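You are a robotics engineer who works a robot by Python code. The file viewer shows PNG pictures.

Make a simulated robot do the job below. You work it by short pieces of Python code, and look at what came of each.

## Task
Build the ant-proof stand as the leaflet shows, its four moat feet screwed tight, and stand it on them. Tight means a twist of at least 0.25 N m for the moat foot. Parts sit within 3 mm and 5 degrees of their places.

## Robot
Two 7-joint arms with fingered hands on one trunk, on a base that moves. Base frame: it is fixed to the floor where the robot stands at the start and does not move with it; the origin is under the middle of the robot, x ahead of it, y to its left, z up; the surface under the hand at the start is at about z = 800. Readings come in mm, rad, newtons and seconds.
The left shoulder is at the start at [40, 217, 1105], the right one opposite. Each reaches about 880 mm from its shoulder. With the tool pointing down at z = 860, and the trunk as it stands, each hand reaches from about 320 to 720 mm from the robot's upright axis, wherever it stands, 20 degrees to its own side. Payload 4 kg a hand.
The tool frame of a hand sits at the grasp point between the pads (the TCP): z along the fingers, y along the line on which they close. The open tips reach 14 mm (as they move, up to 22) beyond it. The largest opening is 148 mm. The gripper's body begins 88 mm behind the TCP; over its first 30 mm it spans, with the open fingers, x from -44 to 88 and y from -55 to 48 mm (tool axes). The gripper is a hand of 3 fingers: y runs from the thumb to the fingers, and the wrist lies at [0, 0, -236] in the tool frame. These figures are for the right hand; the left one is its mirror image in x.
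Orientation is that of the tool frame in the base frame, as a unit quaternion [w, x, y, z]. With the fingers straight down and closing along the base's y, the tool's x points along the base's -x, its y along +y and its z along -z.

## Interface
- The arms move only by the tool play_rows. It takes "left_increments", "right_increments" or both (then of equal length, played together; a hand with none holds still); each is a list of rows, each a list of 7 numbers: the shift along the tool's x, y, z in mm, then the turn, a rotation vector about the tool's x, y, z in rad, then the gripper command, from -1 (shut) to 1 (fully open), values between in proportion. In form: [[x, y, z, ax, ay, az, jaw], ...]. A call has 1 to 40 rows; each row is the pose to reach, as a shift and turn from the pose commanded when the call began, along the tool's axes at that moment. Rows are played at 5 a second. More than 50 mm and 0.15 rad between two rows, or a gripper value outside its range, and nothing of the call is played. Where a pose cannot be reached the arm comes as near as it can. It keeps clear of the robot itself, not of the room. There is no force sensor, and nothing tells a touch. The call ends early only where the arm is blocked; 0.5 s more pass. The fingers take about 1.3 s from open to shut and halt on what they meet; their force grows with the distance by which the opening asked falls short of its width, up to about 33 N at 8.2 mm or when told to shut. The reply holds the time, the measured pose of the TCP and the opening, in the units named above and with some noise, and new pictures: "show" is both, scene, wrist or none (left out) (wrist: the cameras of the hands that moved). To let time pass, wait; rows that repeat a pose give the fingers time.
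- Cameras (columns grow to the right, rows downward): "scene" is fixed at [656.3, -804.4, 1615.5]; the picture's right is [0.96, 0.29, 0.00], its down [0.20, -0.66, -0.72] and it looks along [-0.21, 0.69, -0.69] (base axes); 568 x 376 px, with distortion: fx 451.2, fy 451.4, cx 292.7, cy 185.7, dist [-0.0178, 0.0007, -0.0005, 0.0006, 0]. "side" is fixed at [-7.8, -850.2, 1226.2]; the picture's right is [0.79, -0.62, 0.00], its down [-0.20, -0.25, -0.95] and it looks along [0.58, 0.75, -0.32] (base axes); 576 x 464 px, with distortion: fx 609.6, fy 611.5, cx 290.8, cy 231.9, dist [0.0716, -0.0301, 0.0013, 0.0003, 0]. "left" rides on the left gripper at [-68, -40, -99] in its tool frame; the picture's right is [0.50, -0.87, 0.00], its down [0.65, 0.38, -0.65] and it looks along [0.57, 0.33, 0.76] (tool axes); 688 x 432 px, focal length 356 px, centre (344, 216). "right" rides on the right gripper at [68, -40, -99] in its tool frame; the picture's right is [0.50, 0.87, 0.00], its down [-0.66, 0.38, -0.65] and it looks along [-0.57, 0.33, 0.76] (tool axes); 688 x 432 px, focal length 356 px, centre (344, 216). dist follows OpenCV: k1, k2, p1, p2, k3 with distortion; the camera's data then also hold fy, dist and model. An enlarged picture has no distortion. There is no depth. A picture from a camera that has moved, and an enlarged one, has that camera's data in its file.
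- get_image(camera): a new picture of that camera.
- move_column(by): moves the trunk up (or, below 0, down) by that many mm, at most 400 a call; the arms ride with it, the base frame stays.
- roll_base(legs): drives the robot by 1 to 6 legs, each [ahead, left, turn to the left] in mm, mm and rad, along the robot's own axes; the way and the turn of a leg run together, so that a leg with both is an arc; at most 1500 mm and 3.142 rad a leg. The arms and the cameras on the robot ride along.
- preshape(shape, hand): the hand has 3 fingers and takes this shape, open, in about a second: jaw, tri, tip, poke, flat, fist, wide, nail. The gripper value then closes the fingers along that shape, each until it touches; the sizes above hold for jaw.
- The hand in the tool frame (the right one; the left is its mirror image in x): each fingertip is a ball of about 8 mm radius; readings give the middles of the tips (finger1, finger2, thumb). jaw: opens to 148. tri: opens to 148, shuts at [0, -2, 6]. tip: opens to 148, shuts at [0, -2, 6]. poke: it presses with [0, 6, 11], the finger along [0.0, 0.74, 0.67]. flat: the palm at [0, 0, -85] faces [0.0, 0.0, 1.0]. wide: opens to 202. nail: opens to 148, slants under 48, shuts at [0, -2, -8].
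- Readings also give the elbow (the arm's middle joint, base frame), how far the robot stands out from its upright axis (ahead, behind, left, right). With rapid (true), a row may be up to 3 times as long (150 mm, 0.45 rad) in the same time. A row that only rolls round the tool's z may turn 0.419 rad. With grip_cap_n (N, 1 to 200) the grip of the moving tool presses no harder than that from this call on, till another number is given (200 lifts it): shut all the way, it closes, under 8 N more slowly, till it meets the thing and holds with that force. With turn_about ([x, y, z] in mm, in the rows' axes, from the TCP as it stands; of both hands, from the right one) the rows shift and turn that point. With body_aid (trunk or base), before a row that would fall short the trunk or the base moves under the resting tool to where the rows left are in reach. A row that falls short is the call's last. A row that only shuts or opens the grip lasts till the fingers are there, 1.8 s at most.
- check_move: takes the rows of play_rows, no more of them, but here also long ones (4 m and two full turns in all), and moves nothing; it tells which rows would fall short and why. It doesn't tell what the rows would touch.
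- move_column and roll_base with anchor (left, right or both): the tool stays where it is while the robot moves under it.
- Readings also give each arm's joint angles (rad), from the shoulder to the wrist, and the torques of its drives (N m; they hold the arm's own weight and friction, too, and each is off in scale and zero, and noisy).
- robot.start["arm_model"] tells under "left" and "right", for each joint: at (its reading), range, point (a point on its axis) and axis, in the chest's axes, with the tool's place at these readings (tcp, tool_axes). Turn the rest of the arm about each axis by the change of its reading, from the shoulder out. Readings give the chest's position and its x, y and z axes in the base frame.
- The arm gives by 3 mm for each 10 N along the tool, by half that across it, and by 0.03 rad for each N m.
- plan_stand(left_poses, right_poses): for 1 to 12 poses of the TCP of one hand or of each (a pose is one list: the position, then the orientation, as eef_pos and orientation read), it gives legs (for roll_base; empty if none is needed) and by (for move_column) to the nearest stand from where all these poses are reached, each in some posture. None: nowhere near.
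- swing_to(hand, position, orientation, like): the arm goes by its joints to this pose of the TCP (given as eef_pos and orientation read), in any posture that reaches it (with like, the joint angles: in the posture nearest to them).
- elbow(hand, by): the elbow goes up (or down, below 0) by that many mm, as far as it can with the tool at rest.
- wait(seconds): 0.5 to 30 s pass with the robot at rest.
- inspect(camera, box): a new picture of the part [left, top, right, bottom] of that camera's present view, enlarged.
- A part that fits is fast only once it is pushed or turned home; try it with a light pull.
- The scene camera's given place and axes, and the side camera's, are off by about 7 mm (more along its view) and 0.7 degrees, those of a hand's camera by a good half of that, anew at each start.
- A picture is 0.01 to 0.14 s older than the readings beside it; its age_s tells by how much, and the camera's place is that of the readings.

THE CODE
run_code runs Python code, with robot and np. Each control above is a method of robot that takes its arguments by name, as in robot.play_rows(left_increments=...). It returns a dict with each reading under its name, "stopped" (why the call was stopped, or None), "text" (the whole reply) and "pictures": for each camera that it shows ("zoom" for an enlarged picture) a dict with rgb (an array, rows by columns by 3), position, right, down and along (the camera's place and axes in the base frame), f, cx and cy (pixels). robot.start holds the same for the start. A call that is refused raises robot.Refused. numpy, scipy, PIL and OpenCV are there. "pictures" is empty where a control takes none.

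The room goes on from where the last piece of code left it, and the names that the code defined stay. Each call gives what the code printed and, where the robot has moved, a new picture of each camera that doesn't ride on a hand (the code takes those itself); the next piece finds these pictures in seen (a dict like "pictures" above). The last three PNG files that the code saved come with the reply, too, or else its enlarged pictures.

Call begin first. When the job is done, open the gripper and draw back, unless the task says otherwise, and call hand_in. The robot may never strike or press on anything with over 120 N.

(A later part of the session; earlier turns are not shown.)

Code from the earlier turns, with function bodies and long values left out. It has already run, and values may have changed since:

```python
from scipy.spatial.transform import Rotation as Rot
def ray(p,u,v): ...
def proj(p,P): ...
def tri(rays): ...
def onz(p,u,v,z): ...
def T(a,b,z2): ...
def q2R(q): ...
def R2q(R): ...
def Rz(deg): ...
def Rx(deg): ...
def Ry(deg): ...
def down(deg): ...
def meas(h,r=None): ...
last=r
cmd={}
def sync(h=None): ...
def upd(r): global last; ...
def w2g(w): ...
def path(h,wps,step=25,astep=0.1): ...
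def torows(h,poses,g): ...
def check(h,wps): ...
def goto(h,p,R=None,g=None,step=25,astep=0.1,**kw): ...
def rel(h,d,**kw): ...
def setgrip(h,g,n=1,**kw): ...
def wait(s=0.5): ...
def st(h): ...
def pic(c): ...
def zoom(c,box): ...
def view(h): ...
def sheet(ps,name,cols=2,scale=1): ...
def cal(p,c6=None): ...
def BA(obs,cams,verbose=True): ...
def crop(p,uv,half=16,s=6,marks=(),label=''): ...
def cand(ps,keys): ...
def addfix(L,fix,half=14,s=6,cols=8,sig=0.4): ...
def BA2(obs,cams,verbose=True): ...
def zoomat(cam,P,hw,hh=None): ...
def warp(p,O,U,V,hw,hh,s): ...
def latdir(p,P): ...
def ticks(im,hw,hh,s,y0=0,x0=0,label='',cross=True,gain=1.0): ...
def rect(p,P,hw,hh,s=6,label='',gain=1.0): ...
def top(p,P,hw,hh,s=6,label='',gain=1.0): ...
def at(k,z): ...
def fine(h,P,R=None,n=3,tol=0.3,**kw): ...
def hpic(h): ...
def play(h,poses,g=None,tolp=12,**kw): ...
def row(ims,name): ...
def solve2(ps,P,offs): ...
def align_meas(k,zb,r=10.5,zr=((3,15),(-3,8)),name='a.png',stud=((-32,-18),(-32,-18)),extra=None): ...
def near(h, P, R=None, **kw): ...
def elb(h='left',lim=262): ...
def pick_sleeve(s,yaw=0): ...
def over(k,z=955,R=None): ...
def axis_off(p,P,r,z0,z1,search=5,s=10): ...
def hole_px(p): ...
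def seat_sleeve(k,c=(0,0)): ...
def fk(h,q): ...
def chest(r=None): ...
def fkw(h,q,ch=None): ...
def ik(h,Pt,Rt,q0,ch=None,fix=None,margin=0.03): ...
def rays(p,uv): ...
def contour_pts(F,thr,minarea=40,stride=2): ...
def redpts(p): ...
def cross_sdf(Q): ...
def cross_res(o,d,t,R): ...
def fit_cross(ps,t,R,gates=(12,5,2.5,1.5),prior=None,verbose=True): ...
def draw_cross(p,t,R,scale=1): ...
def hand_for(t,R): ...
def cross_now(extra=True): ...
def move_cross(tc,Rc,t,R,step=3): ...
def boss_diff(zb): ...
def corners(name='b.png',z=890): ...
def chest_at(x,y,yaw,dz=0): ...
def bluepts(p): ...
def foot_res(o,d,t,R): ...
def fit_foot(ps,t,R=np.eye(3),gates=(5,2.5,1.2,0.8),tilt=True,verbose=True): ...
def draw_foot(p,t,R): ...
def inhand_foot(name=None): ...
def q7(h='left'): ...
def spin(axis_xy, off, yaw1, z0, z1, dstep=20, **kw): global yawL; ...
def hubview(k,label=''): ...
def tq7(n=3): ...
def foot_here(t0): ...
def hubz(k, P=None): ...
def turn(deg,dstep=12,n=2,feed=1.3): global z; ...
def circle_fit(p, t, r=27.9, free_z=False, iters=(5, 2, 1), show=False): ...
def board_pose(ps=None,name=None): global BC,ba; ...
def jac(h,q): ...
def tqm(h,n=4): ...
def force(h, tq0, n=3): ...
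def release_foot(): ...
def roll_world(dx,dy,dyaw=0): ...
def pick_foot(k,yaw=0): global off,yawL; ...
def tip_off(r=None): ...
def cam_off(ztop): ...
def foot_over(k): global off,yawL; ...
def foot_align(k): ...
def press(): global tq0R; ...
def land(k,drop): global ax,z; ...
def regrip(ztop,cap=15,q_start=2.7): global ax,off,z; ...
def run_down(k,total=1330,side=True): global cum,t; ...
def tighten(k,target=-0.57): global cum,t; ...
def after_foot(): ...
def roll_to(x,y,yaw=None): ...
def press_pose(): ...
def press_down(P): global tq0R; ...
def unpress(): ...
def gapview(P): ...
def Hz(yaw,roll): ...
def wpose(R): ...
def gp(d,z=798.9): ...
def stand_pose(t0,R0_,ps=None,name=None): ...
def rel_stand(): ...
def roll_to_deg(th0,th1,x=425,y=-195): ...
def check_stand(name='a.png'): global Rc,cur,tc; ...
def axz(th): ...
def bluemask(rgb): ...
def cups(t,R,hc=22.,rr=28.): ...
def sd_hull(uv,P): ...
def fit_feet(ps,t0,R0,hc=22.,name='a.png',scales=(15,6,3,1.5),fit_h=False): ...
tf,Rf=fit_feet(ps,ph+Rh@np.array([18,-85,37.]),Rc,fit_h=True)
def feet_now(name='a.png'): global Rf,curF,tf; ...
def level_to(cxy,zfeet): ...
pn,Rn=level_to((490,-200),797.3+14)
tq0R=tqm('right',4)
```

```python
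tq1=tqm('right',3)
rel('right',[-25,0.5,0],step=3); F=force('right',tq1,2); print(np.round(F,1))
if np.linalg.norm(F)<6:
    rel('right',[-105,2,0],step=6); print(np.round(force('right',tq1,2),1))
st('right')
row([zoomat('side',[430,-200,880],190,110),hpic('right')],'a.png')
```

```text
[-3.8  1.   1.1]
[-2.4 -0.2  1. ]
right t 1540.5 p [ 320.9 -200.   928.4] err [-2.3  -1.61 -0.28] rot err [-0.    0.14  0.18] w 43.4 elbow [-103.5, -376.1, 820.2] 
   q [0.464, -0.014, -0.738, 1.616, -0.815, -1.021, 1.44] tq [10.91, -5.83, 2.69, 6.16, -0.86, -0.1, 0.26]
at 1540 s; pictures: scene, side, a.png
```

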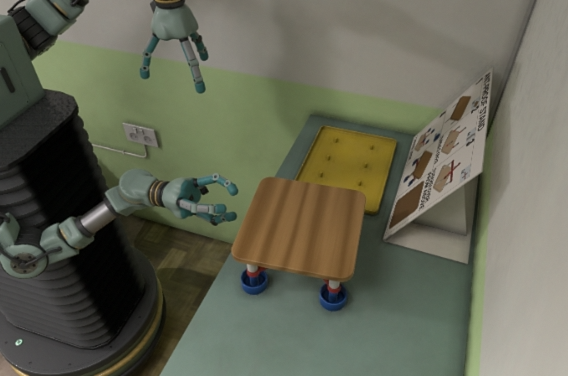

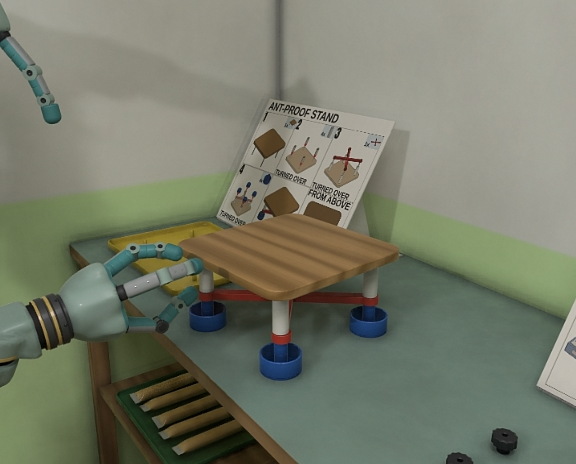

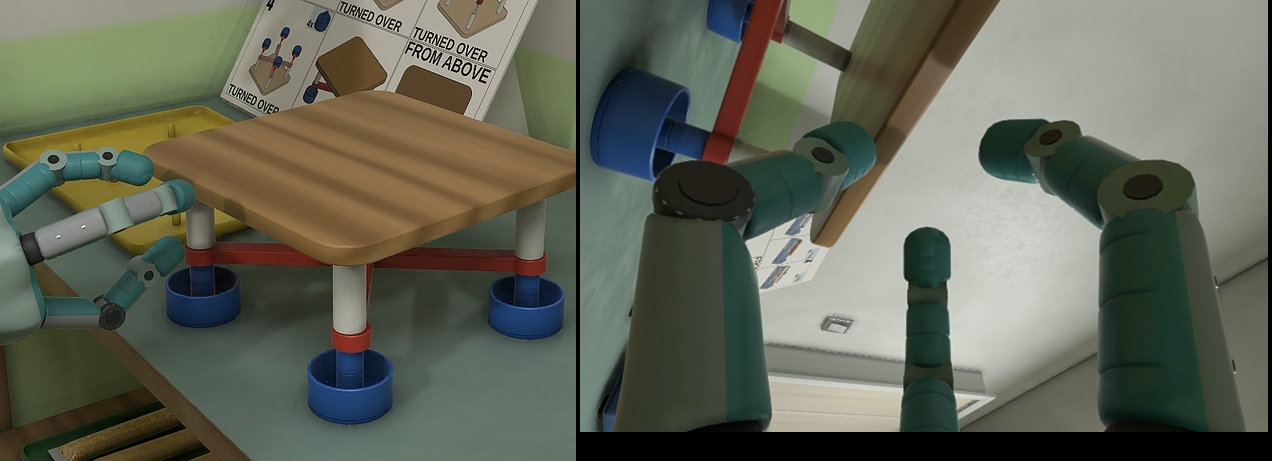

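```python
p0=cmd['right'][0].copy()
print(check('right',[(p0+np.array([-60,0,0]),cmd['right'][1]),(p0+np.array([-80,0,90]),cmd['right'][1])]))
rel('right',[-60,0,0],step=10); rel('right',[-20,0,90],step=12); setgrip('right',1.0,n=5); st('right')
t0=np.array([490,-202,797.3+42.3])
ps=[zoomat('side',t0,175,110),zoomat('scene',t0-np.array([0,0,15]),180,170)]
v=np.cross(Rf[:,2],[0,0,-1.]); R0_=Rot.from_rotvec(v).as_matrix()@Rf
tf,Rf=fit_feet(ps,t0,R0_,hc=24.4,name='a.png',scales=(3,1.5))
z1=robot.inspect(camera='side',box=[210,90,410,250])['pictures']['zoom']
z2=robot.inspect(camera='side',box=[170,240,410,400])['pictures']['zoom']
z3=robot.inspect(camera='scene',box=[375,60,505,260])['pictures']['zoom']
row([z1,z2,z3],'b.png')
```

```text
every row is in reach
right fingertips at the last pose, as now bent (base frame): [[248.0, -174.0, 1034.0], [244.0, -226.0, 1034.0], [252.0, -200.0, 989.0]]
right t 1546.6 p [ 242.  -199.7 1017.9] err [-1.2  -1.31 -0.78] rot err [-0.    0.14  0.18] w 147.9 elbow [-110.1, -372.5, 817.4] 
   q [0.461, -0.007, -0.815, 2.047, -0.518, -1.382, 1.192] tq [9.2, -5.69, 3.19, 4.98, -0.71, 0.02, 0.34]
feet fit inl 428 of 874 rms 0.91 hc 24.4
centre [ 490.  -200.7  839.8] axis [-0. -0. -1.]
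feet [[579.8, -281.0, 797.7], [409.8, -290.7, 798.0], [400.1, -120.8, 797.3], [570.1, -111.1, 797.0]]
at 1547 s; pictures: scene, side, a.png, b.png
```

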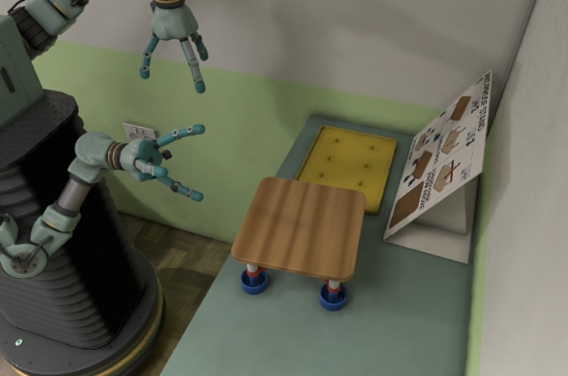

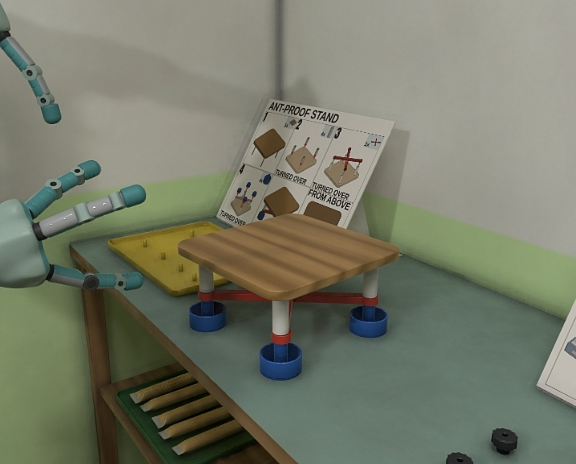

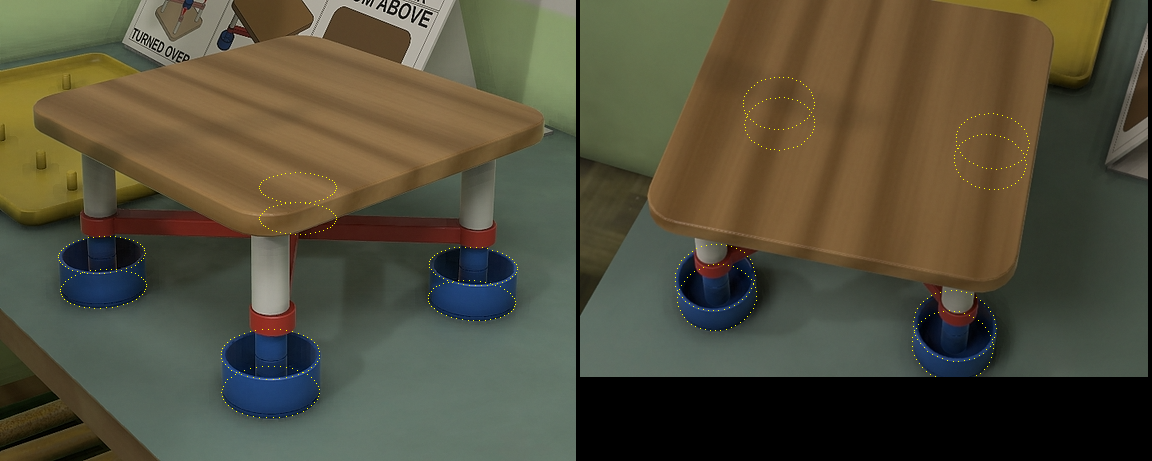

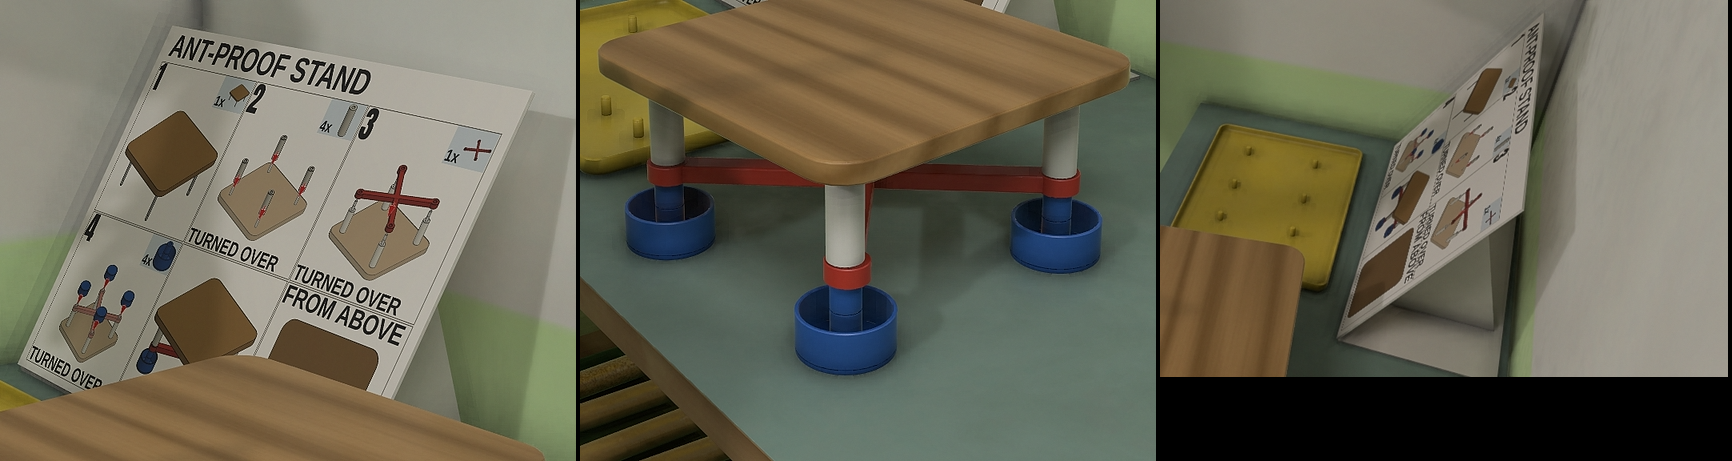

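```python
wait(5)
now={c:robot.get_image(camera=c)['pictures'][c]['rgb'] for c in('scene','side')}
sp=robot.start['pictures']; print(list(sp))
row([sp['scene']['rgb'],now['scene']],'a.png')
if 'side' in sp: row([sp['side']['rgb'],now['side']],'b.png')
row([hpic('left'),hpic('right')],'c.png')
```

```text
['scene', 'right', 'left', 'side']
at 1552 s; pictures: scene, side, a.png, b.png, c.png
```

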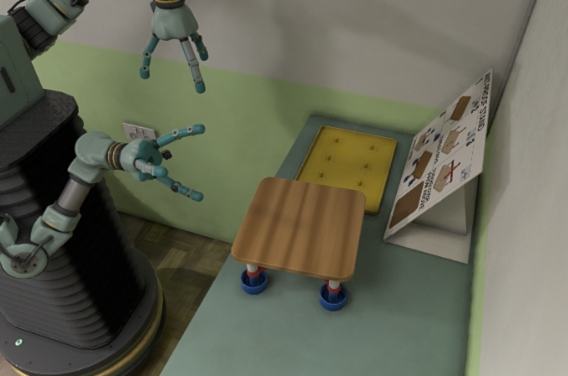

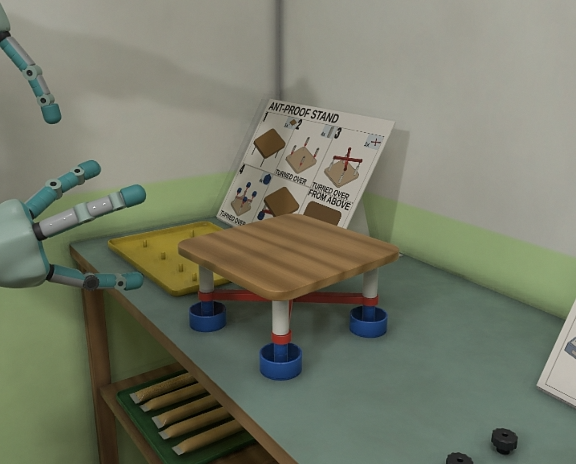

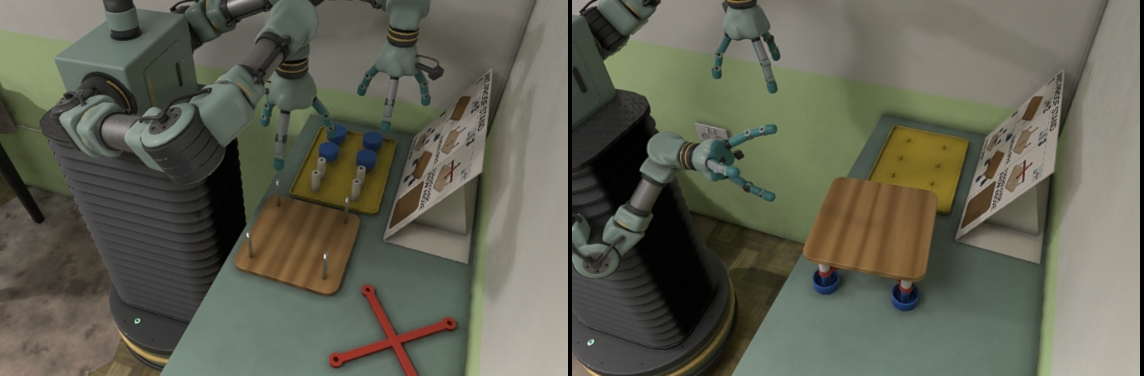

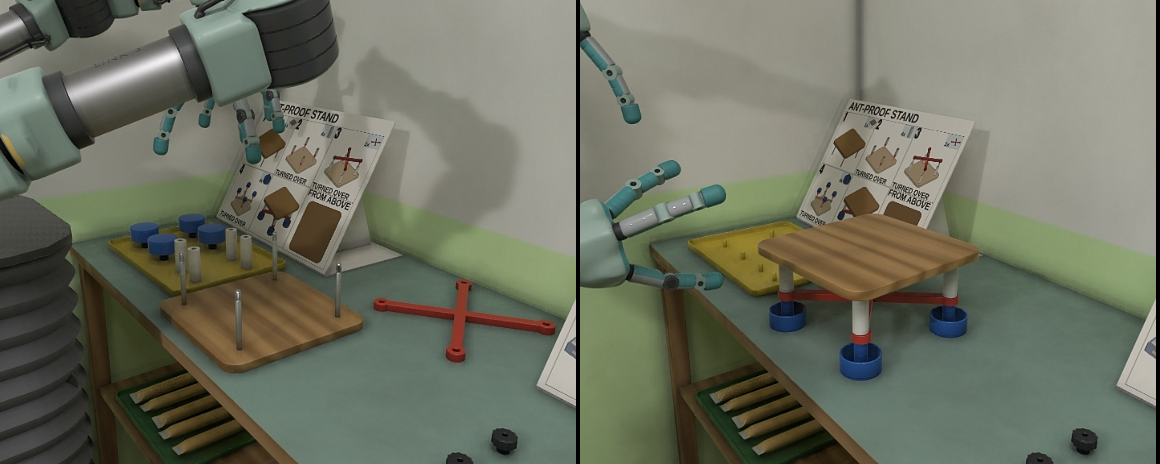

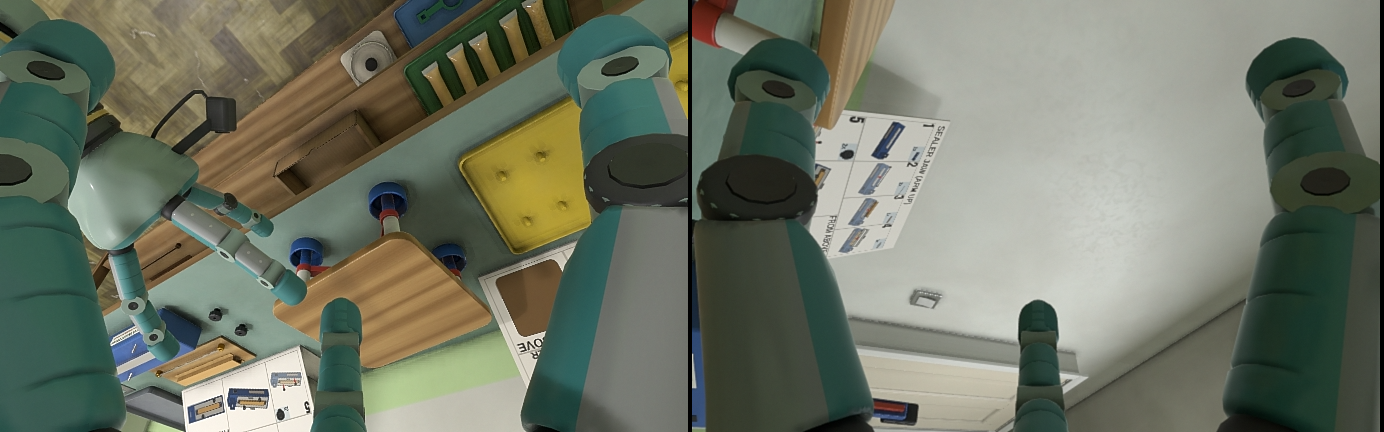

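Request:
hand_in()

```text
Handed in.
```

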